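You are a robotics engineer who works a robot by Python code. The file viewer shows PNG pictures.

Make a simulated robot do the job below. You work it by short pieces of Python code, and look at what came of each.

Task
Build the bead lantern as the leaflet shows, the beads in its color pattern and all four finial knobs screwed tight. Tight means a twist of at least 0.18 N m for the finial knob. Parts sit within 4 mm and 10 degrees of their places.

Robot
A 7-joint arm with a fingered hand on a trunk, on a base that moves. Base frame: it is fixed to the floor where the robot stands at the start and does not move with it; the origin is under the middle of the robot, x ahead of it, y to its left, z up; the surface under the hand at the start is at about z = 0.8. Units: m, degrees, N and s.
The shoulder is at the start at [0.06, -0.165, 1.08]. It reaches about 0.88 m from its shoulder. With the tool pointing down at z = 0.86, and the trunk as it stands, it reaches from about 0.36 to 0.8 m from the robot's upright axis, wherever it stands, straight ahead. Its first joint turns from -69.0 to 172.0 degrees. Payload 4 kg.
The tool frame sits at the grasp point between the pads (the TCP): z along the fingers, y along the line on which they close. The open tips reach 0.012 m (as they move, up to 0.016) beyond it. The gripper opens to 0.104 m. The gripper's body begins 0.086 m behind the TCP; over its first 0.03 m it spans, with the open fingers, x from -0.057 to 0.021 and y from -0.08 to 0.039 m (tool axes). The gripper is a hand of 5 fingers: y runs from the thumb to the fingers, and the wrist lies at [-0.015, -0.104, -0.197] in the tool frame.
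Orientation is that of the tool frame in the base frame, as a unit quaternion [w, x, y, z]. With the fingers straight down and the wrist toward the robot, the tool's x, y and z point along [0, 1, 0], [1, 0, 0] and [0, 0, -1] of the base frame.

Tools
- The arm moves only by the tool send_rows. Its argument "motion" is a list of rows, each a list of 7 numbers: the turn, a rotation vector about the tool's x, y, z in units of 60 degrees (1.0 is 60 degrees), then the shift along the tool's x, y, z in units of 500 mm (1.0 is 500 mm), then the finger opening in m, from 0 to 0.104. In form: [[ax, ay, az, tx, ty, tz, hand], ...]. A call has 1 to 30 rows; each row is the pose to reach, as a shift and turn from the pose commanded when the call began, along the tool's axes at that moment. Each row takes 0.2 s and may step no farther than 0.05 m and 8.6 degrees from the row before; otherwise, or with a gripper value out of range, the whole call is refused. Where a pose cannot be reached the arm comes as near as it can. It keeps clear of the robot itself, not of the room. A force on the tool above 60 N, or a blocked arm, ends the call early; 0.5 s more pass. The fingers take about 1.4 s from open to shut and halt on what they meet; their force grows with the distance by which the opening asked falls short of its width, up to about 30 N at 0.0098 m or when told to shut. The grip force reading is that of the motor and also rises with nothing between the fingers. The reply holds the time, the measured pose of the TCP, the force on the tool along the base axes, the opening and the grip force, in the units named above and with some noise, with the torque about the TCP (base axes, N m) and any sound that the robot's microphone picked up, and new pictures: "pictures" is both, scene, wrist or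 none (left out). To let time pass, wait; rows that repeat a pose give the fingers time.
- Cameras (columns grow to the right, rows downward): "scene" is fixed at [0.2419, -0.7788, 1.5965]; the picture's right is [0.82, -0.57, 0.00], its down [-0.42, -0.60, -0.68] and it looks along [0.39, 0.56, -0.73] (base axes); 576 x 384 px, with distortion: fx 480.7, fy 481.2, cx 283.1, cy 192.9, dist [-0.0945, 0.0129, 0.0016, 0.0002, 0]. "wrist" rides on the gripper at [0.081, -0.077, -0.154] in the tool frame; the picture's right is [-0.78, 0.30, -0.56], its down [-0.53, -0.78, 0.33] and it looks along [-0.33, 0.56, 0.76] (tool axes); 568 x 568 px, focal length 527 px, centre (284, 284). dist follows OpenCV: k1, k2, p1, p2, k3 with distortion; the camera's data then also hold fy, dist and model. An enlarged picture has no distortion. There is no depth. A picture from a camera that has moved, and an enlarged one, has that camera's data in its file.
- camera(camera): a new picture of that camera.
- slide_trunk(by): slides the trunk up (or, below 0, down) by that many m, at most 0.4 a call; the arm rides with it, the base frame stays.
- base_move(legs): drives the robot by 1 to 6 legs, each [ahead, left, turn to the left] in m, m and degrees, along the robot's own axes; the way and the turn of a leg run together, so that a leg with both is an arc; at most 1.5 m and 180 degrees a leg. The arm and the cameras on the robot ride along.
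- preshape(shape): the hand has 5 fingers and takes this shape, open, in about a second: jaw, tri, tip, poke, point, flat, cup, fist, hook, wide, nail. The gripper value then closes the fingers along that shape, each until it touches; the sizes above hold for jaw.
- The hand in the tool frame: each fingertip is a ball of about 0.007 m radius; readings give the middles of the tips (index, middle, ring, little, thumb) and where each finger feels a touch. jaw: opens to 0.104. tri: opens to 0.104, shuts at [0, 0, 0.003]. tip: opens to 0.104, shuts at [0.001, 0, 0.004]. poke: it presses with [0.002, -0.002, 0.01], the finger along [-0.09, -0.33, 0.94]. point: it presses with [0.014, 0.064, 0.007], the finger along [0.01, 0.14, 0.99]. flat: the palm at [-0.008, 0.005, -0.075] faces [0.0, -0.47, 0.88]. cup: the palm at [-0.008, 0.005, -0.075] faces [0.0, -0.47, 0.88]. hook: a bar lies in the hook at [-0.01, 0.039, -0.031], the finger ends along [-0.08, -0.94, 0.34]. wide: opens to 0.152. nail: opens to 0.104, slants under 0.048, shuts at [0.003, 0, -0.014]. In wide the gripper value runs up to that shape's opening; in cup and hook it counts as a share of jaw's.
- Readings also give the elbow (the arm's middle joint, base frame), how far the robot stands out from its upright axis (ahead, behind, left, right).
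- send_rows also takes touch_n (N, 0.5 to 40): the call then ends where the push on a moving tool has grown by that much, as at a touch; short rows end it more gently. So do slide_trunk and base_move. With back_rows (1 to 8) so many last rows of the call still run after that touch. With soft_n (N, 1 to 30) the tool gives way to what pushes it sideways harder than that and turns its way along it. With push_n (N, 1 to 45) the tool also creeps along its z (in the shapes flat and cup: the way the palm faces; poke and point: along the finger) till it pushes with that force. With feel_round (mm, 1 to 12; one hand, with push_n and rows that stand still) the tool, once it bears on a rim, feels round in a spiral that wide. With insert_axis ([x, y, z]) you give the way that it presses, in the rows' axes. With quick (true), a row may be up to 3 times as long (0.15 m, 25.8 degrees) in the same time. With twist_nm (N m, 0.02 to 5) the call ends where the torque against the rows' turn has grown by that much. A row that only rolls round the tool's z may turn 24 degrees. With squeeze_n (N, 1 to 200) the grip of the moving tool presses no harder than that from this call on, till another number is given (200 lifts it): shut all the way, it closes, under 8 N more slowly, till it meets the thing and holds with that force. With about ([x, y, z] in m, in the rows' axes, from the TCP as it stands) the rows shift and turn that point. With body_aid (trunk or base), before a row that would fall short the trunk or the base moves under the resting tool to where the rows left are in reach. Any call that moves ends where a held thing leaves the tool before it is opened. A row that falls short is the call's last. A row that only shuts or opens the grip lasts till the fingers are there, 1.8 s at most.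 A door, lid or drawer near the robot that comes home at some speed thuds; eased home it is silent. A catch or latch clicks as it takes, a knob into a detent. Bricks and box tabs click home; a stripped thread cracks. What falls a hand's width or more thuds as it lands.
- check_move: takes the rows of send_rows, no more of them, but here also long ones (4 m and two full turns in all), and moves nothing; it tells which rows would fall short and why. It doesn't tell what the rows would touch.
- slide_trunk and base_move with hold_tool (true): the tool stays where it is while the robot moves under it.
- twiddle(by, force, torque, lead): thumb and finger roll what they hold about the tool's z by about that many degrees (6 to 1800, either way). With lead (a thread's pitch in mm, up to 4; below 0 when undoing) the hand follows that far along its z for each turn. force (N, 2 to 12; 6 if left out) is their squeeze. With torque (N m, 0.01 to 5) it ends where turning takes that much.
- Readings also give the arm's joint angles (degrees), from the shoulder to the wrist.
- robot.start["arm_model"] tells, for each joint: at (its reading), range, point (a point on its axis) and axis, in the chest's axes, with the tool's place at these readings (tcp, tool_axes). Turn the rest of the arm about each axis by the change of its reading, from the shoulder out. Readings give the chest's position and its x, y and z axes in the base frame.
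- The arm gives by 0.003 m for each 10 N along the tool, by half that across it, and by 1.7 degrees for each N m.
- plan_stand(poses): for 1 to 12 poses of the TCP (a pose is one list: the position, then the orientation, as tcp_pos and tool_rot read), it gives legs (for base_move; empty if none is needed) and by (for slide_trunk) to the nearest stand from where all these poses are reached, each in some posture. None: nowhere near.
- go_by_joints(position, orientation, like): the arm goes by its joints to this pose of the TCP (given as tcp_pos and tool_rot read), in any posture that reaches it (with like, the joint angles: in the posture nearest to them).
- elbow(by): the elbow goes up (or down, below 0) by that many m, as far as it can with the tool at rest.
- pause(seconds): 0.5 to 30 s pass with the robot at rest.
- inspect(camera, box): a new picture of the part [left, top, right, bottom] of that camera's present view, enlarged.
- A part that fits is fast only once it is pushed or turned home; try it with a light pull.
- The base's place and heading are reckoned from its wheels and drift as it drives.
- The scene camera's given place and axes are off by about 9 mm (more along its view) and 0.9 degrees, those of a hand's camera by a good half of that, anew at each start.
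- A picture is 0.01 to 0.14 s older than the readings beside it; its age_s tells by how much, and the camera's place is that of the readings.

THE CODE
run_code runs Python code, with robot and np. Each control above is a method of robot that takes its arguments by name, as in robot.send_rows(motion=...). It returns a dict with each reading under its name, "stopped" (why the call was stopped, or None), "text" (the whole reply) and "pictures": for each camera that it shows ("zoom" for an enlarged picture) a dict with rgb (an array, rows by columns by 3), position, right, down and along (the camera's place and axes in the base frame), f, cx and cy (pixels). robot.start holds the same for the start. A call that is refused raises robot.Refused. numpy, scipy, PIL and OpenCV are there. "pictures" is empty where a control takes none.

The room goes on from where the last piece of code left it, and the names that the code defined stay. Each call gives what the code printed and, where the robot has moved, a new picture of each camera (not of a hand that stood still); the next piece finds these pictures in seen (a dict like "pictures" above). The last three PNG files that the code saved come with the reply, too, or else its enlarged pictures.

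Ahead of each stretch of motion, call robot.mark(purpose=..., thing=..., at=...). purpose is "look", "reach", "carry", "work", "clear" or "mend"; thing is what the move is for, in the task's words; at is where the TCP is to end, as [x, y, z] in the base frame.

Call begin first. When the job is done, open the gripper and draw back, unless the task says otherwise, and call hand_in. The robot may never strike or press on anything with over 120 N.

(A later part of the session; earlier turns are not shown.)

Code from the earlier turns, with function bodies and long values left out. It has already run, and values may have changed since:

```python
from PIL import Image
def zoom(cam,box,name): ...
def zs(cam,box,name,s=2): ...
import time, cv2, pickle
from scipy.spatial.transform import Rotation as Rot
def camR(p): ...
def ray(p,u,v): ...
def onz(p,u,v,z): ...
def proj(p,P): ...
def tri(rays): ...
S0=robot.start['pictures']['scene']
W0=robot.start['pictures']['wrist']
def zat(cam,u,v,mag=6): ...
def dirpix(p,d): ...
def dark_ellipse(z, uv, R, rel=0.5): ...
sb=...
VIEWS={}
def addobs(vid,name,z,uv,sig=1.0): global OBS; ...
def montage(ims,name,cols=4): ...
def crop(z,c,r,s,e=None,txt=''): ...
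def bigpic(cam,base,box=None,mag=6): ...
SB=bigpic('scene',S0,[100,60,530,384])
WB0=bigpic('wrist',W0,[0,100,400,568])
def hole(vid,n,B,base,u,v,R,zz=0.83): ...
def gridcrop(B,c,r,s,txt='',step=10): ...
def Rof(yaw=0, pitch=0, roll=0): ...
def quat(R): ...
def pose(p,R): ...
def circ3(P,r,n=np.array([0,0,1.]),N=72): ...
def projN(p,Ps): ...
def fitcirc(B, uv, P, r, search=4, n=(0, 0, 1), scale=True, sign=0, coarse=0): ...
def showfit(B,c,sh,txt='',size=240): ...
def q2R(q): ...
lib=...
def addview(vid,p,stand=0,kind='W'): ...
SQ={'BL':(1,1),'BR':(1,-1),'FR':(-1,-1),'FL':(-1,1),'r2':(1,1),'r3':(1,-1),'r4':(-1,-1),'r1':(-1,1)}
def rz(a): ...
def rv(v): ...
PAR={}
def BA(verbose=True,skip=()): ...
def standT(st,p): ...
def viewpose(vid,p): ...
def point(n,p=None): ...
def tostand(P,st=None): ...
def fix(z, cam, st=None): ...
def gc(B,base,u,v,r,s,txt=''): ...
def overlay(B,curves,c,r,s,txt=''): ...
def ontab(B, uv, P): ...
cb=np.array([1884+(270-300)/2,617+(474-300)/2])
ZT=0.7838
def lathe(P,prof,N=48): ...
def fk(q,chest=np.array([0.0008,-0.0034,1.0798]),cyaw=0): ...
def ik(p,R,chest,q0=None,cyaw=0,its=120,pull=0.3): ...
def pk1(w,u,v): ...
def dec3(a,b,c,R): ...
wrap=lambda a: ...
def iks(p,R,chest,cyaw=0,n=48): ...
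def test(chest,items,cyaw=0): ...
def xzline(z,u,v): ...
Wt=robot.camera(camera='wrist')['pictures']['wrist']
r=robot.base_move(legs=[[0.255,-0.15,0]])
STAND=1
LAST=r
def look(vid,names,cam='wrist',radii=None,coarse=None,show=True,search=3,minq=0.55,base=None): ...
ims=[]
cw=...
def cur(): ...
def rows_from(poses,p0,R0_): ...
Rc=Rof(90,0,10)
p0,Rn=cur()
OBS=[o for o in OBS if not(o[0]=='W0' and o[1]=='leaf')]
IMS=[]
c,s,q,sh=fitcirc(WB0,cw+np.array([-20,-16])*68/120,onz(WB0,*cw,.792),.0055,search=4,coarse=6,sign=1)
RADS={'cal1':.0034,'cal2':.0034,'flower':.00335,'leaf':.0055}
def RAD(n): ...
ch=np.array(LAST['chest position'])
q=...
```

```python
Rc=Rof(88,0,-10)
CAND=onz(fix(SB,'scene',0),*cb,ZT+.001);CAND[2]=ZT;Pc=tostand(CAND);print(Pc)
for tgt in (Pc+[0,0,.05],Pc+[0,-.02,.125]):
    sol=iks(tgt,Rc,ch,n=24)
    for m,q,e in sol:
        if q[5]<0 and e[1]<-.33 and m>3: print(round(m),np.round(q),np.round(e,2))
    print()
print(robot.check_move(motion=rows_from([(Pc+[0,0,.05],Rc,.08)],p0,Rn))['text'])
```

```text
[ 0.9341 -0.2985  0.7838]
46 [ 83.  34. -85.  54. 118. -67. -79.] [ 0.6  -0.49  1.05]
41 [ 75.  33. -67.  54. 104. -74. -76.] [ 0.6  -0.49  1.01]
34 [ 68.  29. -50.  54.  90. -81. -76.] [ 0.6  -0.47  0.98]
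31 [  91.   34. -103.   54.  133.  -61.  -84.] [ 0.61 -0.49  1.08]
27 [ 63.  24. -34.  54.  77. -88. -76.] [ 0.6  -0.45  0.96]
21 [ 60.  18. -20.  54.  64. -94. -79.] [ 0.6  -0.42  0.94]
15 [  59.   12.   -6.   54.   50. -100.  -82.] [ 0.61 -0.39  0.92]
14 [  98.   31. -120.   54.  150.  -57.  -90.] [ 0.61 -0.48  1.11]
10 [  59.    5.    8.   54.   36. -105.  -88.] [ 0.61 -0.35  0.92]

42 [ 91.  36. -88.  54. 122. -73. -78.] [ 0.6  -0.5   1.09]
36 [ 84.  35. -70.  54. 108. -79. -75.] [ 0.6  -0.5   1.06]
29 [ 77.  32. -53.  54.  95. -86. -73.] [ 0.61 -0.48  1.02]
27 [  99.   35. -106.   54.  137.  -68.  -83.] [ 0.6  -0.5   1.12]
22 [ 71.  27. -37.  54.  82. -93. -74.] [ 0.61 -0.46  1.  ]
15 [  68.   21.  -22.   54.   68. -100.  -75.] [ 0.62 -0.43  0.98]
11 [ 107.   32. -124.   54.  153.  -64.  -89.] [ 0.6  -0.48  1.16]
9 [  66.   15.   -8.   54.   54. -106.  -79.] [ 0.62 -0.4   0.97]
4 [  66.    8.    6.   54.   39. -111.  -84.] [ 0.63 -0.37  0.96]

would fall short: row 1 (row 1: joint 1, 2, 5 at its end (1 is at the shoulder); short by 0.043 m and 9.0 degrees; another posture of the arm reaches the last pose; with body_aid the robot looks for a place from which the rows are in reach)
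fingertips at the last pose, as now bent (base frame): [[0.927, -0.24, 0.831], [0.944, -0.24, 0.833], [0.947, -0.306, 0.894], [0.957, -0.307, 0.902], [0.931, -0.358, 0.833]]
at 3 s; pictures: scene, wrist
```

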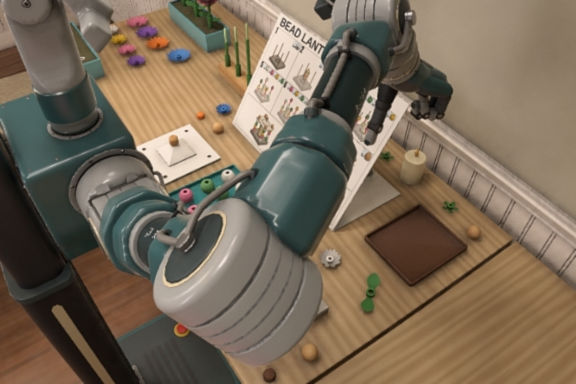

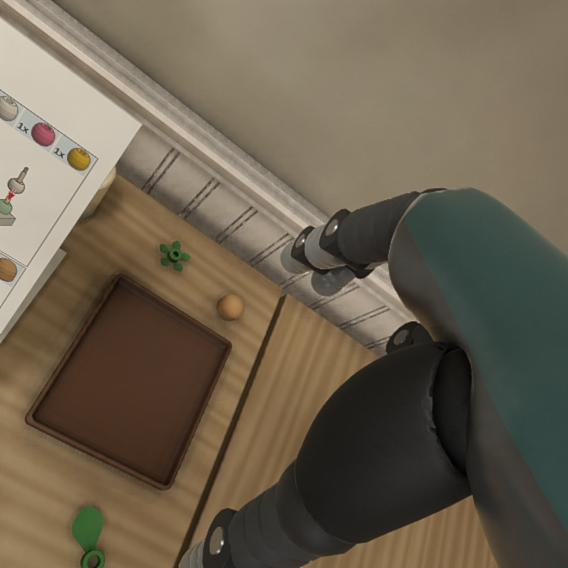

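```python
def handspheres(g=.104):
    h=g/2+.007
    S=[([.0085,h,.003],.009),([-.009,h,.003],.009),([0,-h,.003],.009),([.008,h,-.03],.012),([-.009,h,-.03],.012),([0,-h,-.03],.012),([0,-(h+.055)/2,-.065],.016),([.008,(h+.035)/2,-.065],.013),
       ([-.025,-.007,-.053],.009),([-.036,-.008,-.058],.009),([-.027,.025,-.04],.011),([-.043,.022,-.048],.011),([-.015,0,-.1],.042),([-.015,-.05,-.12],.042),([-.015,-.075,-.155],.048),([-.015,-.104,-.197],.055),([.081,-.077,-.154],.03),([.04,-.077,-.154],.025)]
    return np.array([s[0] for s in S]),np.array([s[1] for s in S])
LB=np.array([.69,-.323,.787]);LT=np.array([.841,-.325,1.057])
def obst(P):
    # P in world; distances to obstacles
    u=(LT-LB);L=np.linalg.norm(u);u=u/L;v=np.array([0.01,1,0]);d=P-LB
    q=LB+np.outer(np.clip(d@u,0,L),u)+np.outer(np.clip(d@v,0,.44),v);out={'leaflet':np.linalg.norm(P-q,axis=1)}
    out['wall']=np.minimum(1.035-P[:,0],np.hypot(np.clip(1.005-P[:,0],0,None),np.clip(P[:,2]-.9,0,None)))
    out['table']=np.where(P[:,0]>.3,P[:,2]-ZT,1)
    dd=[]
    for n in('BL','BR','FL','FR'):
        t=point(n);dd.append(np.hypot(np.linalg.norm(P[:,:2]-t[:2],axis=1),np.clip(P[:,2]-t[2],0,None))-.004)
    out['posts']=np.min(dd,0)
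    out['candle']=np.hypot(np.clip(np.linalg.norm(P[:,:2]-CAND[:2],axis=1)-.025,0,None),np.clip(P[:,2]-CAND[2]-.09,0,None))
    return out
def bodypts(q,ch,g=.104):
    P,R,pts,_=fk(q,ch);hs,hr=handspheres(g)
    A=[P+hs@R.T,np.linspace(pts[3],pts[5],6),np.linspace(pts[1],pts[3],6)];rad=np.r_[hr,[.07,.055,.05,.045,.045,.05],[.06]*5+[.07]]
    M,b=standT(STAND,PAR);return np.vstack(A)@M.T+b,rad,P
def jointpath(qa,qb,ch,g=.104):
    for t in np.linspace(0,1,13):
        Ps,rad,P=bodypts(qa+(qb-qa)*t,ch,g);print(round(t,2),np.round(P,3),{k:round(float((d-rad).min()),3) for k,d in obst(Ps).items()})
qa=np.array(LAST['joint angles'])
tg=Pc+[-.012,-.075,.15];Rp=Rof(85,0,-10)
sol=[s for s in iks(tg,Rp,ch,n=48) if s[1][5]<0 and s[2][1]<-.4];qb=sol[0][1];print(qb)
jointpath(qa,qb,ch)
```

```text
[ 93.4768  42.0105 -87.1583  55.2752 122.3141 -76.0938 -77.4893]
0.0 [ 0.703 -0.412  1.138] {'leaflet': 0.124, 'wall': 0.253, 'table': 0.237, 'posts': 0.106, 'candle': 0.307}
0.08 [ 0.703 -0.473  1.138] {'leaflet': 0.168, 'wall': 0.253, 'table': 0.237, 'posts': 0.106, 'candle': 0.33}
0.17 [ 0.703 -0.523  1.121] {'leaflet': 0.205, 'wall': 0.253, 'table': 0.237, 'posts': 0.106, 'candle': 0.343}
0.25 [ 0.707 -0.559  1.093] {'leaflet': 0.228, 'wall': 0.249, 'table': 0.237, 'posts': 0.106, 'candle': 0.344}
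0.33 [ 0.717 -0.578  1.057] {'leaflet': 0.235, 'wall': 0.239, 'table': 0.237, 'posts': 0.106, 'candle': 0.329}
0.42 [ 0.734 -0.581  1.018] {'leaflet': 0.227, 'wall': 0.222, 'table': 0.217, 'posts': 0.104, 'candle': 0.301}
0.5 [ 0.758 -0.568  0.981] {'leaflet': 0.207, 'wall': 0.19, 'table': 0.178, 'posts': 0.089, 'candle': 0.262}
0.58 [ 0.785 -0.542  0.951] {'leaflet': 0.179, 'wall': 0.157, 'table': 0.145, 'posts': 0.075, 'candle': 0.214}
0.67 [ 0.815 -0.508  0.928] {'leaflet': 0.151, 'wall': 0.128, 'table': 0.121, 'posts': 0.064, 'candle': 0.163}
0.75 [ 0.844 -0.47   0.915] {'leaflet': 0.123, 'wall': 0.104, 'table': 0.107, 'posts': 0.058, 'candle': 0.113}
0.83 [ 0.871 -0.433  0.911] {'leaflet': 0.099, 'wall': 0.084, 'table': 0.105, 'posts': 0.063, 'candle': 0.07}
0.92 [ 0.897 -0.4    0.917] {'leaflet': 0.08, 'wall': 0.069, 'table': 0.115, 'posts': 0.075, 'candle': 0.044}
1.0 [ 0.922 -0.374  0.934] {'leaflet': 0.061, 'wall': 0.057, 'table': 0.137, 'posts': 0.09, 'candle': 0.047}
at 3 s; pictures: none, as the robot has not moved
```

```python
robot.mark(purpose='reach',thing='candle',at=[float(x) for x in Pc+[0,0,.05]])
r=robot.go_by_joints(position=[float(x) for x in tg],orientation=quat(Rp),like=[float(x) for x in qb]);LAST=r;print(r['text'],tg)
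```

```text
clock: 7.6
tcp_pos: [0.9215, -0.3729, 0.934]
tool_rot: [0.086, 0.044, 0.995, -0.004]
ft_force: [0.5, 0.2, 0.3]
moment: [0.0, -0.02, 0.02]
grip_width: 0.1023
gripper_force: 0.1
shape: tri
fingertips: [[0.0084, 0.0579, 0.0034], [-0.0094, 0.0586, 0.0034], [-0.0246, -0.0071, -0.0555], [-0.0359, -0.0081, -0.0618], [-0.0004, -0.0608, 0.0016]]
joint angles: [91.5, 41.8, -81.6, 56.3, 117.9, -77.9, -75.4]
elbow: [0.579, -0.5293, 1.0879]
trunk travel left (down, up): [-0.575, 0.335]
robot x, y, heading: [0.2523, -0.1507, -0.3]
stands out: [0.719, 0.24, 0.24, 0.448]
chest position: [0.2552, -0.155, 1.0776]
chest axes: [[1.0, -0.0044, -0.0032], [0.0044, 1.0, 0.003], [0.0031, -0.0031, 1.0]] [ 0.9221 -0.3735  0.9338]
at 8 s; pictures: scene, wrist
```

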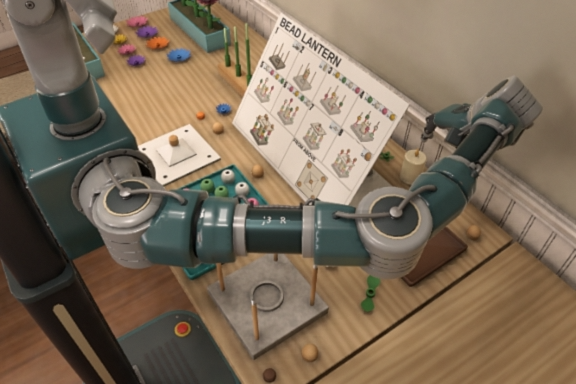

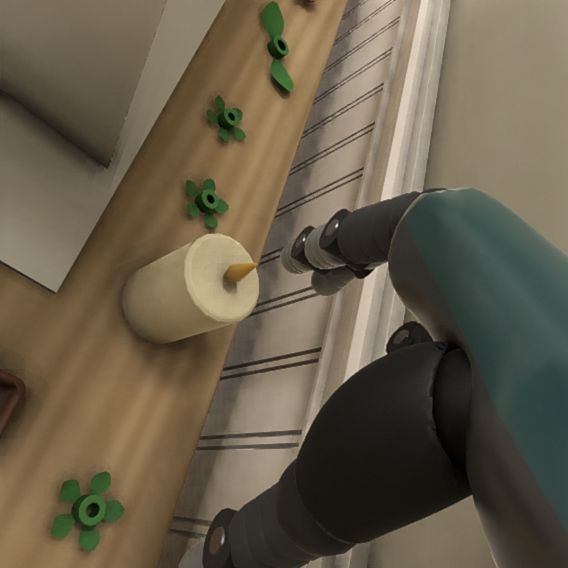

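```python
IMS=[]
look('W2',['cal1','cal2'],coarse=.009)
z=zat('wrist',200,285,3);zc=z
zs_=zat('scene',413,163,6)
# flame tip in both
montage([gridcrop(z,np.array([284,284]),280,600/560,'',20),gridcrop(zs_,np.array([288,150]),100,3,'',20)],'b.png',2)
montage(IMS,'a.png');BA()
```

```text
cal1 off mm [ 2.97 -0.26] s 0.959 q 1.00 True
cal2 off mm [-5.88 -0.52] s 1.059 q 0.89 True
S [ 0.0018  0.0103 -0.0046 -0.0046 -0.0025 -0.0044] +- [0.003  0.0026 0.0034 0.0016 0.0029 0.0031]
W [ 0.0003 -0.0005 -0.0028  0.0006  0.0031 -0.0014] +- [0.0022 0.0014 0.0027 0.003  0.0026 0.0036]
base [ 0.4755 -0.3905 -0.0026  0.9419  0.8106] +- [0.0013 0.0009 0.004  0.0034 0.0036]
side [0.1195] +- [0.0003]
zb [0.8185] +- [0.0036]
roof [0.5164 0.0823 0.0255 0.7942] +- [0.0013 0.0018 0.0043 0.004 ]
st1 [ 0.0063 -0.0267  0.0546] +- [0.0014 0.0056 0.0113]
cost 14.26966366632631 44 []
view noise {}
at 8 s; pictures: b.png, a.png
```

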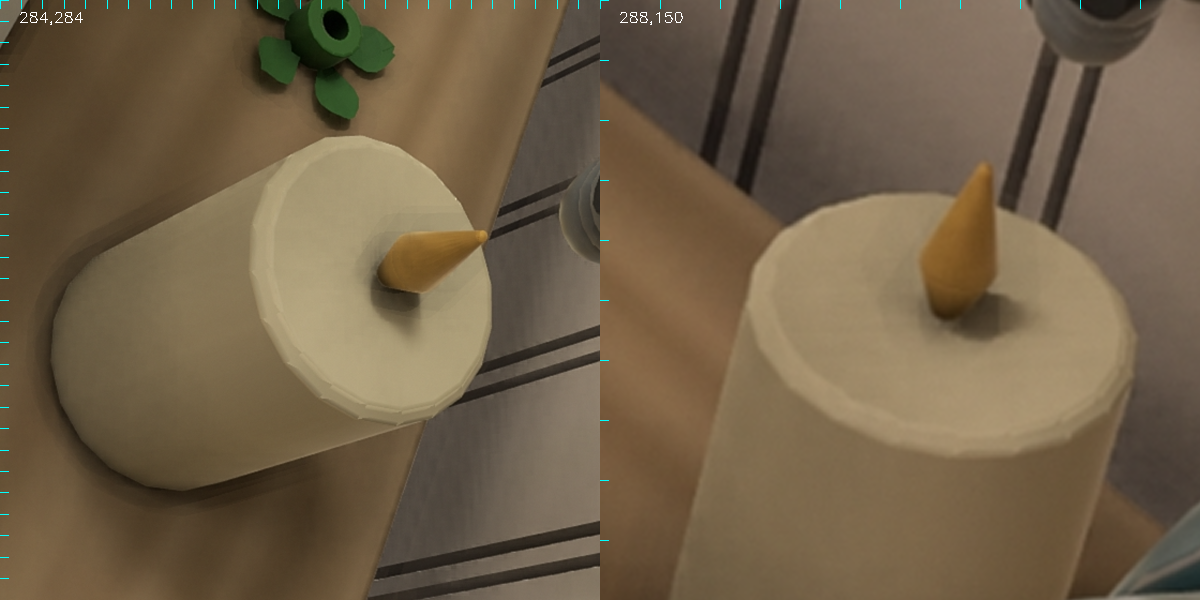

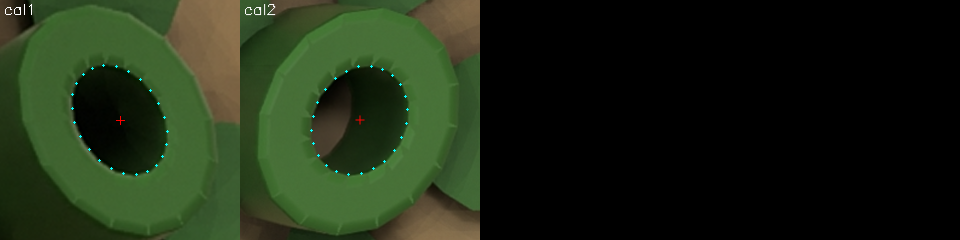

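```python
addobs('W2','flame',zc,(456.2,224.5),3);addobs('S','flame',zs_,(316,106),1.5)
lib=lib.replace("[.01,.01,.02]","[.006,.006,.008]");exec(lib)
BA()
for n in('cal1','cal2','flame','leaf','flower'):print(n,point(n))
for o in OBS:
    if o[1] in('cal1','cal2','flame'):
        V=VIEWS[o[0]];d=V['R']@np.r_[o[2],1];print(o[0],o[1],V['pos']+d*((.7921 if o[1]!='flame' else .873)-V['pos'][2])/d[2])
print({k:v for k,v in PAR.items() if k[0]=='v'})
```

```text
S [ 0.001   0.0087 -0.0014 -0.0037 -0.0029 -0.0051] +- [0.0029 0.0026 0.0039 0.0016 0.0028 0.003 ]
W [-0.0003 -0.0015 -0.0031 -0.0002  0.0064 -0.0032] +- [0.0022 0.0013 0.0027 0.003  0.0025 0.0036]
base [ 0.4753 -0.3893 -0.0024  0.9454  0.8152] +- [0.0013 0.001  0.004  0.0034 0.0036]
side [0.1187] +- [0.0004]
zb [0.8237] +- [0.0035]
roof [0.5157 0.0804 0.0265 0.7991] +- [0.0013 0.002  0.0043 0.004 ]
st1 [ 0.0056 -0.007   0.0139] +- [0.0015 0.0037 0.0074]
cost 22.357764929006734 46 []
view noise {}
cal1 [ 0.9292 -0.2224  0.8079]
cal2 [ 0.9396 -0.4217  0.8026]
flame [ 0.9282 -0.306   0.8914]
leaf [ 0.6474 -0.485   0.8021]
flower [ 0.6308 -0.3808  0.8016]
S cal2 [ 0.9618 -0.4079  0.7921]
S cal1 [ 0.9573 -0.2003  0.7921]
W0 cal2 [ 0.9439 -0.4225  0.7921]
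W1 cal2 [ 0.9373 -0.4208  0.7921]
W2 cal1 [ 0.9323 -0.2111  0.7921]
W2 cal2 [ 0.9376 -0.4205  0.7921]
W2 flame [ 0.9348 -0.2935  0.873 ]
S flame [ 0.9604 -0.2834  0.873 ]
{'vW0': array([-0.    ,  0.    ,  0.0004, -0.    , -0.0004, -0.0003]), 'vW1': array([-0.    , -0.    , -0.    , -0.0002,  0.0001, -0.0001]), 'vW2': array([ 0.    ,  0.    , -0.0003, -0.0003, -0.    ,  0.0003])}
at 8 s; pictures: none, as the robot has not moved
```

```python
lib=lib.replace("    if verbose:\n","    global RES;RES=[(o[0],o[1],np.round(e,1).tolist()) for o,e in zip(obs,f(r.x,True))];print('status',r.status,r.nfev) if verbose else 0\n    if verbose:\n");exec(lib)
BA();print([x for x in RES if np.abs(x[2]).max()>.7])
print('--- without W0');BA(skip=('W0',));print([x for x in RES if np.abs(x[2]).max()>.7]);print(point('cal2'),point('cal1'),point('flame'))
print('--- without W1');BA(skip=('W1',));print([x for x in RES if np.abs(x[2]).max()>.7]);print(point('cal2'),point('cal1'),point('flame'))
```

```text
status 2 110
S [ 0.001   0.0087 -0.0014 -0.0037 -0.0029 -0.0051] +- [0.0029 0.0026 0.0039 0.0016 0.0028 0.003 ]
W [-0.0003 -0.0015 -0.0031 -0.0002  0.0064 -0.0032] +- [0.0022 0.0013 0.0027 0.003  0.0025 0.0036]
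base [ 0.4753 -0.3893 -0.0024  0.9454  0.8152] +- [0.0013 0.001  0.004  0.0034 0.0036]
side [0.1187] +- [0.0004]
zb [0.8237] +- [0.0035]
roof [0.5157 0.0804 0.0265 0.7991] +- [0.0013 0.002  0.0043 0.004 ]
st1 [ 0.0056 -0.007   0.0139] +- [0.0015 0.0037 0.0074]
cost 22.357764929006734 46 []
view noise {}
[('S', 'p3', [-0.4, 1.4]), ('S', 'p4', [0.6, -1.2]), ('S', 'g4', [-0.7, 1.0]), ('S', 'cal2', [-0.2, 1.3]), ('S', 'cal1', [-0.3, -1.1]), ('S', 'FR', [-1.3, 0.3]), ('W0', 'BL', [-0.7, -0.9]), ('S', 'flame', [-0.2, -0.8])]
--- without W0
status 2 7
S [-0.0025  0.0045  0.0037 -0.0046 -0.0013 -0.0028] +- [0.0046 0.0039 0.0085 0.0019 0.0052 0.0056]
W [ 0.0014 -0.0015 -0.0001  0.0012  0.0009 -0.0004] +- [0.0024 0.0019 0.0029 0.0042 0.0041 0.0049]
base [ 0.4793 -0.3785 -0.0042  0.9369  0.805 ] +- [0.0062 0.0058 0.0076 0.0064 0.0065]
side [0.12] +- [0.0003]
zb [0.837] +- [0.269]
roof [0.5213 0.096  0.0234 0.7888] +- [0.0083 0.0063 0.0077 0.0067]
st1 [0.0051 0.0008 0.0013] +- [0.0054 0.0052 0.0076]
cost 2.592191158949184 37 []
view noise {}
[]
[ 0.9383 -0.418   0.8041] [ 0.9331 -0.2159  0.8035] [ 0.9322 -0.2995  0.8869]
--- without W1
status 2 30
S [-0.0019  0.0066 -0.0012 -0.0033 -0.004  -0.0062] +- [0.0034 0.003  0.0041 0.0016 0.0029 0.0031]
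W [-0.0032 -0.002  -0.0065  0.0022  0.0039 -0.0031] +- [0.0028 0.0025 0.0036 0.0032 0.0027 0.0037]
base [ 0.4738 -0.385  -0.0006  0.9456  0.8152] +- [0.0028 0.0025 0.0042 0.0036 0.0038]
side [0.119] +- [0.0004]
zb [0.8233] +- [0.0038]
roof [0.5136 0.0858 0.0281 0.7991] +- [0.0032 0.0034 0.0044 0.0041]
st1 [ 0.0099 -0.0019  0.0179] +- [0.0042 0.0047 0.0079]
cost 20.276301228167608 45 []
view noise {}
[('S', 'p3', [-0.3, 1.2]), ('S', 'p4', [0.5, -1.1]), ('S', 'g4', [-0.6, 0.8]), ('S', 'cal2', [-0.1, 1.1]), ('S', 'cal1', [-0.2, -0.9]), ('S', 'FR', [-1.2, 0.2]), ('W0', 'BL', [-0.6, -0.8]), ('S', 'flame', [-0.3, -0.9])]
[ 0.9398 -0.4163  0.8019] [ 0.9275 -0.2178  0.8089] [ 0.9276 -0.3007  0.8915]
at 8 s; pictures: none, as the robot has not moved
```

```python
lib=lib.replace("add('side',[.12],[.0003])","add('side',[.118],[.005])");exec(lib)
BA();print([x for x in RES if np.abs(x[2]).max()>.7])
for n in('cal1','cal2','flame','leaf','flower'):print(n,point(n),tostand(point(n)))
```

```text
status 4 95
S [-0.0023  0.004   0.0144 -0.0045 -0.002  -0.0037] +- [0.0029 0.0025 0.0043 0.0016 0.0028 0.003 ]
W [ 0.0024 -0.0018 -0.0003  0.0019  0.0007  0.0007] +- [0.0022 0.0013 0.0027 0.003  0.0025 0.0036]
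base [ 0.4756 -0.3852 -0.003   0.9511  0.8236] +- [0.0013 0.0011 0.004  0.0034 0.0037]
side [0.1161] +- [0.0005]
zb [0.8307] +- [0.0036]
roof [0.5157 0.0739 0.0247 0.8078] +- [0.0013 0.0021 0.0043 0.004 ]
st1 [0.0001 0.0008 0.0038] +- [0.0016 0.0034 0.0066]
cost 4.561723820617921 46 []
view noise {}
[]
cal1 [ 0.9259 -0.2178  0.809 ] [ 0.9265 -0.2203  0.809 ]
cal2 [ 0.9317 -0.4165  0.8089] [ 0.9315 -0.419   0.8089]
flame [ 0.9255 -0.2999  0.8906] [ 0.9258 -0.3024  0.8906]
leaf [ 0.6446 -0.4784  0.8088] [ 0.6442 -0.4798  0.8088]
flower [ 0.6284 -0.3763  0.8087] [ 0.6284 -0.3777  0.8087]
at 8 s; pictures: none, as the robot has not moved
```

```python
from scipy.spatial.transform import Slerp
ZT=0.8005
CAND=np.r_[point('flame')[:2],ZT]
LB=tri([(fix(S0,'scene',0)['position'],ray(fix(S0,'scene',0),334,230)),(fix(W0,'wrist')['position'],ray(fix(W0,'wrist'),219,286))])[0]
LT=tri([(fix(S0,'scene',0)['position'],ray(fix(S0,'scene',0),409,104)),(fix(W0,'wrist')['position'],ray(fix(W0,'wrist'),415,63))])[0];print(LB,LT)
CMD=[tg.copy(),Rp.copy(),.104]
def path(wps,v=.04,w=7.5,rad=.03,start=None,a0=.35,a1=.25):
    # flowing path through (p,R,g) waypoints, corners rounded; returns one pose per 0.2 s row
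    W=[tuple(start or CMD)]+[(np.array(p,float),R,g) for p,R,g in wps]
    n=len(W);Ps=np.array([x[0] for x in W]);gs=np.array([x[2] for x in W]);sl=Slerp(np.arange(n),Rot.from_matrix([x[1] for x in W]))
    L=np.linalg.norm(np.diff(Ps,axis=0),axis=1)+1e-9;rads=np.ones(n)*rad if np.isscalar(rad) else np.r_[0,rad,0]
    lin=lambda u:np.array([np.interp(u,np.arange(n),Ps[:,k]) for k in range(3)]).T
    U=np.linspace(0,n-1,200*(n-1)+1);P=lin(U)
    for i in range(1,n-1):
        a=min(rads[i]/L[i-1],.5 if i>1 else .9);b=min(rads[i]/L[i],.5 if i<n-2 else .9)
        if a+b<=0:continue
        m=(U>=i-a)&(U<=i+b);t=np.where(U[m]<i,(U[m]-i+a)/a/2,.5+(U[m]-i)/b/2)[:,None]
        P[m]=(1-t)**2*lin(i-a)+2*t*(1-t)*Ps[i]+t*t*lin(i+b)
    Rs=sl(U);G=np.interp(U,np.arange(n),gs)
    ds=np.maximum(np.maximum(np.linalg.norm(np.diff(P,axis=0),axis=1)/v,np.degrees((Rs[:-1].inv()*Rs[1:]).magnitude())/w),1e-9);S=np.r_[0,np.cumsum(ds)]
    for N in range(1,200):
        k=np.arange(N);sp=np.minimum(1,np.minimum(a0*(k+1),a1*(N-k)))
        if sp.sum()>=S[-1]:break
    s=np.cumsum(sp)/sp.sum()*S[-1];u=np.interp(s,S,U);u[-1]=n-1
    return [(np.array([np.interp(x,U,P[:,k]) for k in range(3)]),sl(x).as_matrix(),float(np.interp(x,U,G))) for x in u]
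def brief(r):
    print('t',r['clock'],'tcp',r['tcp_pos'],'F',r['ft_force'],'M',r['moment'],'w',r['grip_width'],'gf',r['gripper_force'],'q',r['joint angles'],'stopped:',r['stopped'])
    known=('clock','tcp_pos','tool_rot','ft_force','moment','grip_width','gripper_force','shape','fingertips','joint angles','elbow','trunk travel','robot x','stands out','chest')
    for l in r['text'].split('\n'):
        if not l.startswith(known):print('   ',l)
def run(poses,check=True,quiet=False,**kw):
    global LAST
    if check:
        t=robot.check_move(motion=rows_from(poses[:30],CMD[0],CMD[1]))['text']
        if 'would fall short' in t: raise RuntimeError(t)
    for i in range(0,len(poses),30):
        ps=poses[i:i+30];r=robot.send_rows(motion=rows_from(ps,CMD[0],CMD[1]),**kw);LAST=r
        p,R=cur();CMD[:]=[ps[-1][0].copy(),ps[-1][1].copy(),ps[-1][2]]
        if r['stopped'] or 'push_n' in kw or np.linalg.norm(p-CMD[0])>.004:
            CMD[0],CMD[1]=p,R;print('resynced')
        if not quiet or r['stopped']: brief(r)
        if r['stopped']:break
    return r
def grip(g,**kw): return run([(CMD[0],CMD[1],g)],check=False,**kw)
Pc=tostand(CAND);Rc=Rof(86,0,-10);G=Pc+[0,0,.055]
robot.mark(purpose='reach',thing='candle',at=G.tolist())
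ps=path([(G+[0,-.003,.045],Rc,.085),(G,Rc,.072)],v=.03)
print(len(ps),[np.round(p[0],3).tolist() for p in ps])
for p,R,g in ps:
    hs,hr=handspheres(g);print({k:round(float((d-hr).min()),3) for k,d in obst(p+hs@R.T).items() if k in('wall','leaflet')})
r=run(ps);print(r['fingertips'],r['elbow'])
```

```text
[ 0.681  -0.3227  0.8041] [ 0.8276 -0.3243  1.0644]
7 [[0.923, -0.365, 0.93], [0.923, -0.35, 0.922], [0.925, -0.327, 0.911], [0.926, -0.309, 0.893], [0.926, -0.304, 0.875], [0.926, -0.303, 0.862], [0.926, -0.302, 0.856]]
{'leaflet': 0.064, 'wall': 0.065}
{'leaflet': 0.063, 'wall': 0.062}
{'leaflet': 0.042, 'wall': 0.059}
{'leaflet': 0.025, 'wall': 0.054}
{'leaflet': 0.021, 'wall': 0.042}
{'leaflet': 0.022, 'wall': 0.036}
{'leaflet': 0.023, 'wall': 0.034}
resynced
t 9.5 tcp [0.9274, -0.304, 0.8759] F [-3.2, -1.5, 31.2] M [-1.33, -0.11, -0.15] w 0.0546 gf 0.1 q [85.8, 36.5, -82.8, 60.4, 112.5, -68.4, -70.8] stopped: None
    touch: [-, -, -, -, [-0.0046, -0.0418, 0.0099]]
    joints allow a turn about the tool's z of: [230.0, -40.0]
[[0.0074, 0.0317, 0.0045], [-0.0095, 0.0325, 0.0033], [-0.0235, -0.0073, -0.0591], [-0.0358, -0.0086, -0.0652], [-0.0072, -0.0367, 0.0019]] [0.5947, -0.5063, 1.064]
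at 10 s; pictures: scene, wrist
```

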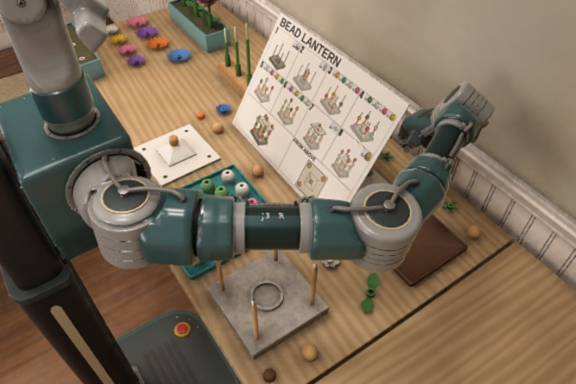

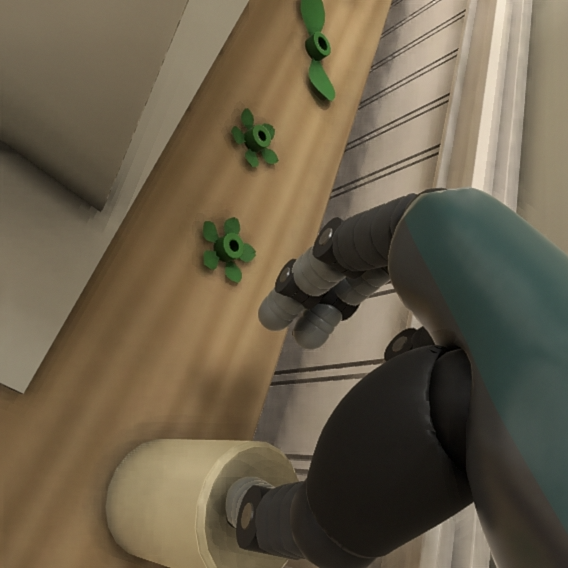

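```python
print(r['text']);print([round(p[2],4) for p in ps]);print(np.array(rows_from(ps,tg,Rp)))
zs('scene',[385,100,505,200],'a.png')
W3=seen['wrist'];Wf=fix(W3,'wrist')
im=W3['rgb'].copy()
for cv_ in lathe(Pc,[(.024,0),(.024,.066),(.001,.09)]):
    for q in projN(Wf,cv_): cv2.circle(im,(int(q[0]),int(q[1])),1,(0,255,255),-1)
for n in('cal1',):
    q=proj(Wf,tostand(point(n)));cv2.circle(im,(int(q[0]),int(q[1])),2,(255,0,0),-1)
Image.fromarray(im).resize((1136,1136)).save('b.png')
z=zat('wrist',200,490,3);Image.fromarray(z['rgb']).resize((1136,1136)).save('c.png')
```

```text
clock: 9.5
tcp_pos: [0.9274, -0.304, 0.8759]
tool_rot: [0.097, 0.039, 0.994, -0.022]
ft_force: [-3.2, -1.5, 31.2]
moment: [-1.33, -0.11, -0.15]
grip_width: 0.0546
gripper_force: 0.1
shape: tri
fingertips: [[0.0074, 0.0317, 0.0045], [-0.0095, 0.0325, 0.0033], [-0.0235, -0.0073, -0.0591], [-0.0358, -0.0086, -0.0652], [-0.0072, -0.0367, 0.0019]]
touch: [-, -, -, -, [-0.0046, -0.0418, 0.0099]]
joint angles: [85.8, 36.5, -82.8, 60.4, 112.5, -68.4, -70.8]
elbow: [0.5947, -0.5063, 1.064]
joints allow a turn about the tool's z of: [230.0, -40.0]
trunk travel left (down, up): [-0.575, 0.335]
robot x, y, heading: [0.2521, -0.1509, -0.3]
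stands out: [0.722, 0.24, 0.24, 0.422]
chest position: [0.2498, -0.1554, 1.0825]
chest axes: [[1.0, -0.0058, 0.0024], [0.0058, 1.0, 0.0027], [-0.0024, -0.0027, 1.0]]
[0.1018, 0.0973, 0.0909, 0.0836, 0.0775, 0.0738, 0.072]
[[-0.0003  0.     -0.0019  0.0019  0.016   0.0076  0.1018]
 [-0.001  -0.     -0.0058  0.0057  0.0479  0.0228  0.0973]
 [-0.002  -0.     -0.0113  0.0112  0.0933  0.045   0.0909]
 [-0.0029  0.     -0.0164  0.0187  0.1282  0.0804  0.0836]
 [-0.0029  0.     -0.0164  0.0255  0.1394  0.1159  0.0775]
 [-0.0029  0.     -0.0164  0.03    0.1413  0.1408  0.0738]
 [-0.0029  0.     -0.0164  0.0323  0.1422  0.1533  0.072 ]]
at 10 s; pictures: a.png, b.png, c.png
```

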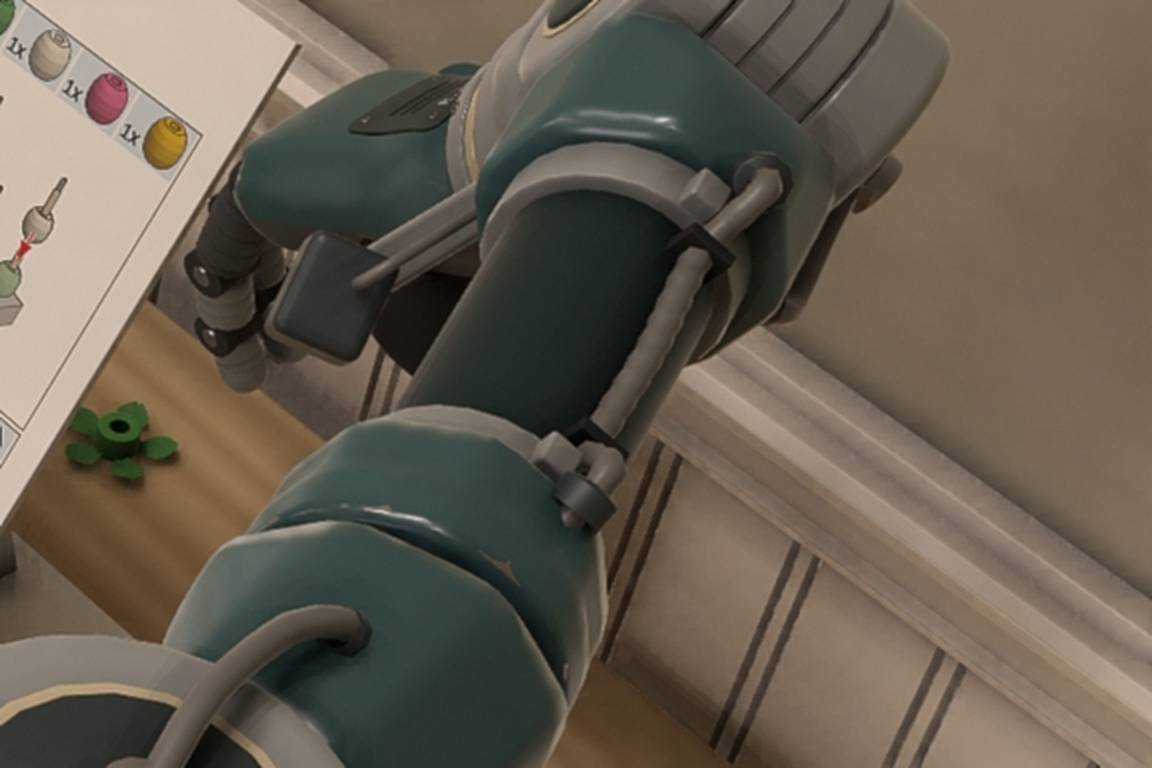

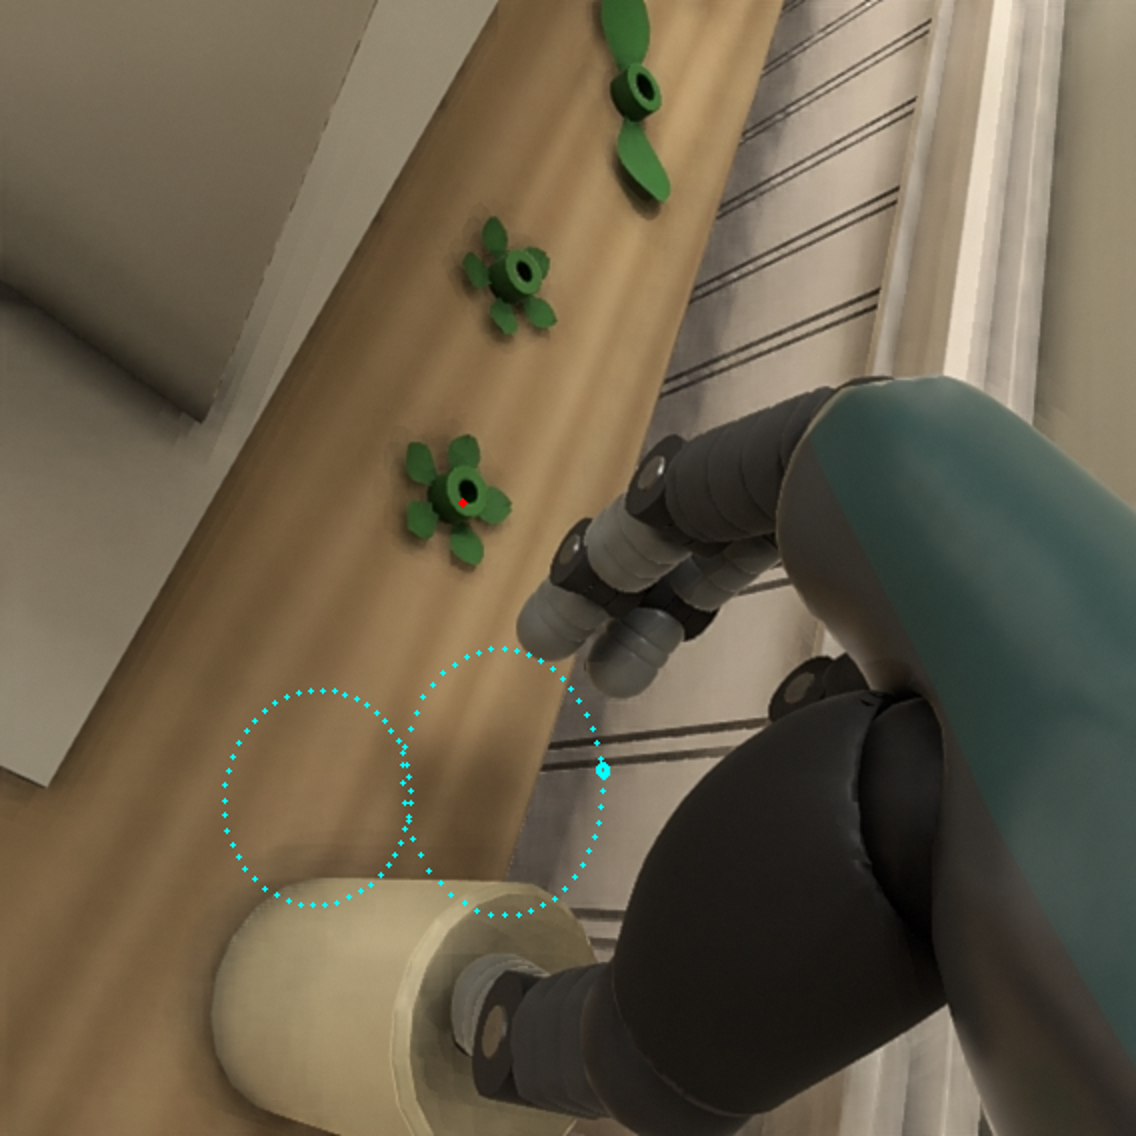

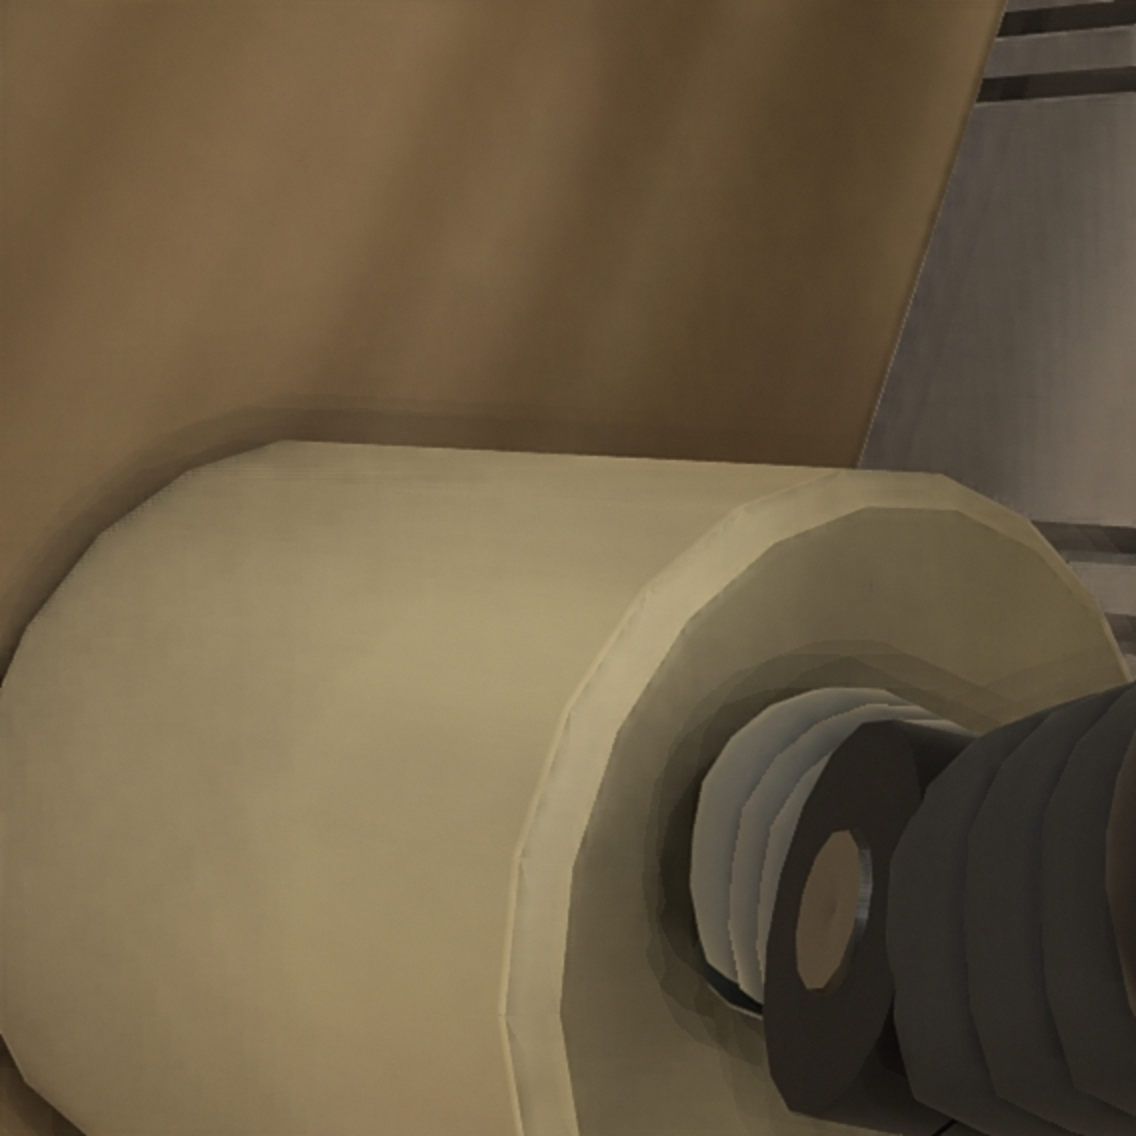

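```python
CMD[:]=[G.copy(),Rc.copy(),.072]
def run(poses,check=True,quiet=False,**kw):
    global LAST
    if check:
        t=robot.check_move(motion=rows_from(poses[:30],CMD[0],CMD[1]))['text']
        if 'would fall short' in t: raise RuntimeError(t)
    for i in range(0,len(poses),30):
        ps=poses[i:i+30];r=robot.send_rows(motion=rows_from(ps,CMD[0],CMD[1]),**kw);LAST=r
        p,R=cur();CMD[:]=[ps[-1][0].copy(),ps[-1][1].copy(),ps[-1][2]]
        if r['stopped'] or 'push_n' in kw: CMD[0],CMD[1]=p,R;print('resynced')
        elif np.linalg.norm(p-CMD[0])>.002: print('OFF by',p-CMD[0])
        if not quiet or r['stopped']: brief(r)
        if r['stopped']:break
    return r
robot.mark(purpose='mend',thing='candle',at=[.925,-.335,.915])
ps=path([(G+[0,0,.048],Rc,.072),(np.array([.925,-.335,.915]),Rc,.072)],v=.025,rad=.012)
r=run(ps);print(r['fingertips'])
```

```text
t 11.3 tcp [0.9248, -0.3341, 0.916] F [0.5, 0.1, 0.2] M [-0.01, 0.01, 0.05] w 0.0746 gf 0.1 q [89.1, 39.2, -81.1, 58.6, 116.3, -74.5, -73.2] stopped: None
    joints allow a turn about the tool's z of: [230.0, -40.0]
[[0.0094, 0.0426, 0.0038], [-0.0091, 0.0429, 0.0043], [-0.0245, -0.0069, -0.0549], [-0.0354, -0.0074, -0.0619], [0.0022, -0.0444, 0.0042]]
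at 11 s; pictures: scene, wrist
```

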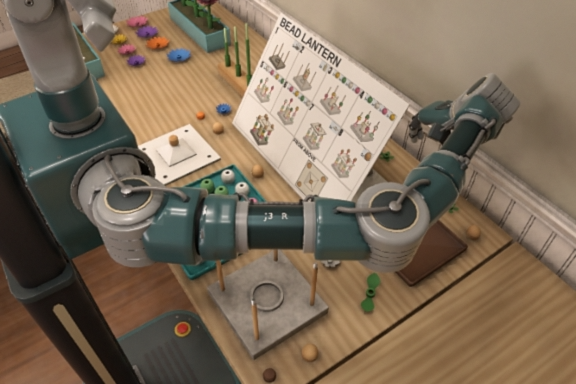

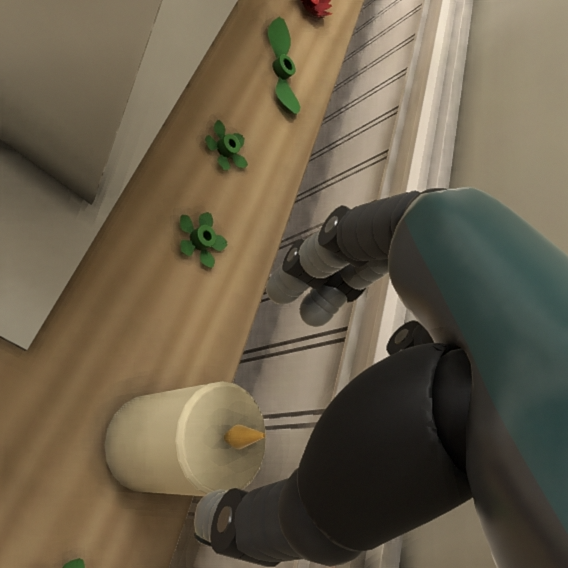

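```python
IMS=[];look('W4',['cal1']);BA()
z=zat('wrist',195,437,3);zf=fix(z,'wrist')
b=fix(seen['wrist'],'wrist');P=onz(b,265,436,.8906);print(P)
top=np.r_[P[:2],.8906-.0255]
c,s,q,sh=fitcirc(zf,projN(zf,[top])[0],top,.0225,search=5,coarse=8);print(s,q,onz(zf,*c,top[2]))
Image.fromarray(overlay(zf,lathe(np.r_[P[:2],ZT],[(.024,0.001),(.024,.064),(.0005,.0901)]),np.array([284,284]),280,2)).save('a.png')
```

```text
cal1 off mm [-0.34 -0.13] s 0.978 q 1.00 True
status 4 10
S [-0.0019  0.004   0.0143 -0.0045 -0.0024 -0.0042] +- [0.0028 0.0025 0.0043 0.0015 0.0027 0.003 ]
W [ 0.0026 -0.0016 -0.0002  0.0024  0.0005  0.0003] +- [0.0022 0.0012 0.0027 0.0029 0.0025 0.0035]
base [ 0.4757 -0.3853 -0.0024  0.9511  0.8235] +- [0.0013 0.0011 0.0039 0.0034 0.0037]
side [0.1161] +- [0.0005]
zb [0.8306] +- [0.0036]
roof [0.5156 0.0739 0.0253 0.8077] +- [0.0012 0.0021 0.0042 0.004 ]
st1 [0.0002 0.001  0.0036] +- [0.0016 0.0033 0.0063]
cost 4.801043424560511 47 []
view noise {}
[ 0.9459 -0.3422  0.8906]
0.9963804178019534 0.2222222222222222 [ 0.9461 -0.3412  0.8651]
at 11 s; pictures: a.png
```

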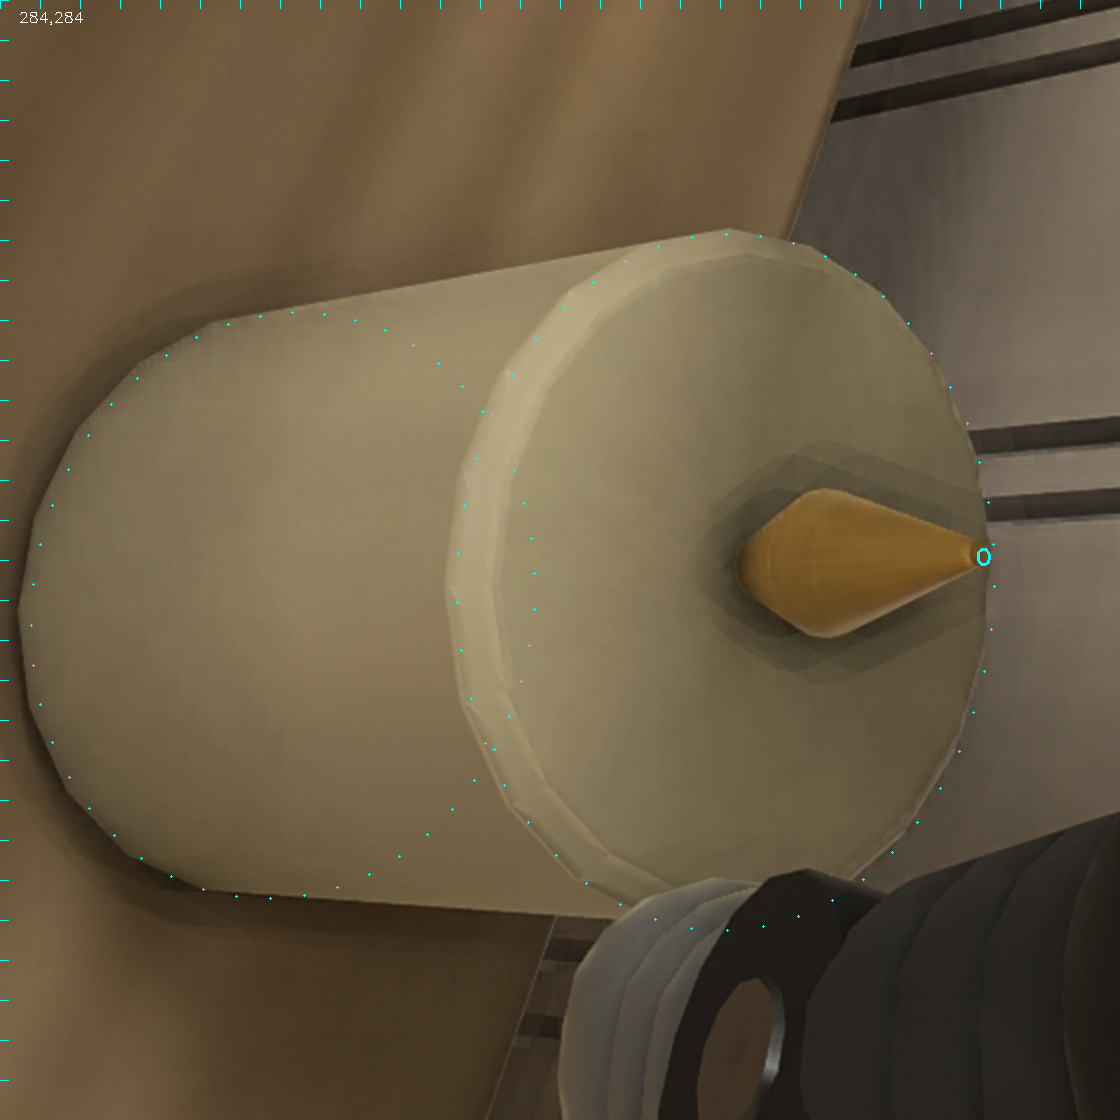

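```python
z=zat('wrist',385,110,3);zf4=fix(z,'wrist');Image.fromarray(z['rgb']).resize((1136,1136),Image.LANCZOS).save('a.png')
zsn0=fix(zat('scene',440,150,4),'scene')
print(zf4['position'],zsn0['position'])
im=np.array(Image.open('a.png'))
for x,zz,col in [(.99,.895,(255,0,0)),(1.0,.895,(0,255,0)),(1.0,.865,(0,0,255)),(1.015,.91,(255,255,0)),(.982,.8005,(0,255,255))]:
    for q in projN(zf4,np.c_[np.full(30,x),np.linspace(-.3,.1,30),np.full(30,zz)]): cv2.circle(im,(int(q[0]*2),int(q[1]*2)),2,col,-1)
Image.fromarray(im).save('a.png')
im=np.array(Image.fromarray(zsn0['rgb']).resize((1152,768),Image.LANCZOS))
for x,zz,col in [(.99,.895,(255,0,0)),(1.0,.895,(0,255,0)),(1.0,.865,(0,0,255)),(1.015,.91,(255,255,0)),(.982,.8005,(0,255,255))]:
    for q in projN(zsn0,np.c_[np.full(60,x),np.linspace(-.6,-.1,60),np.full(60,zz)]): cv2.circle(im,(int(q[0]*2),int(q[1]*2)),2,col,-1)
Image.fromarray(im).save('b.png')
```

```text
[ 0.8146 -0.402   1.055 ] [ 0.2426 -0.7723  1.5833]
at 11 s; pictures: a.png, b.png
```

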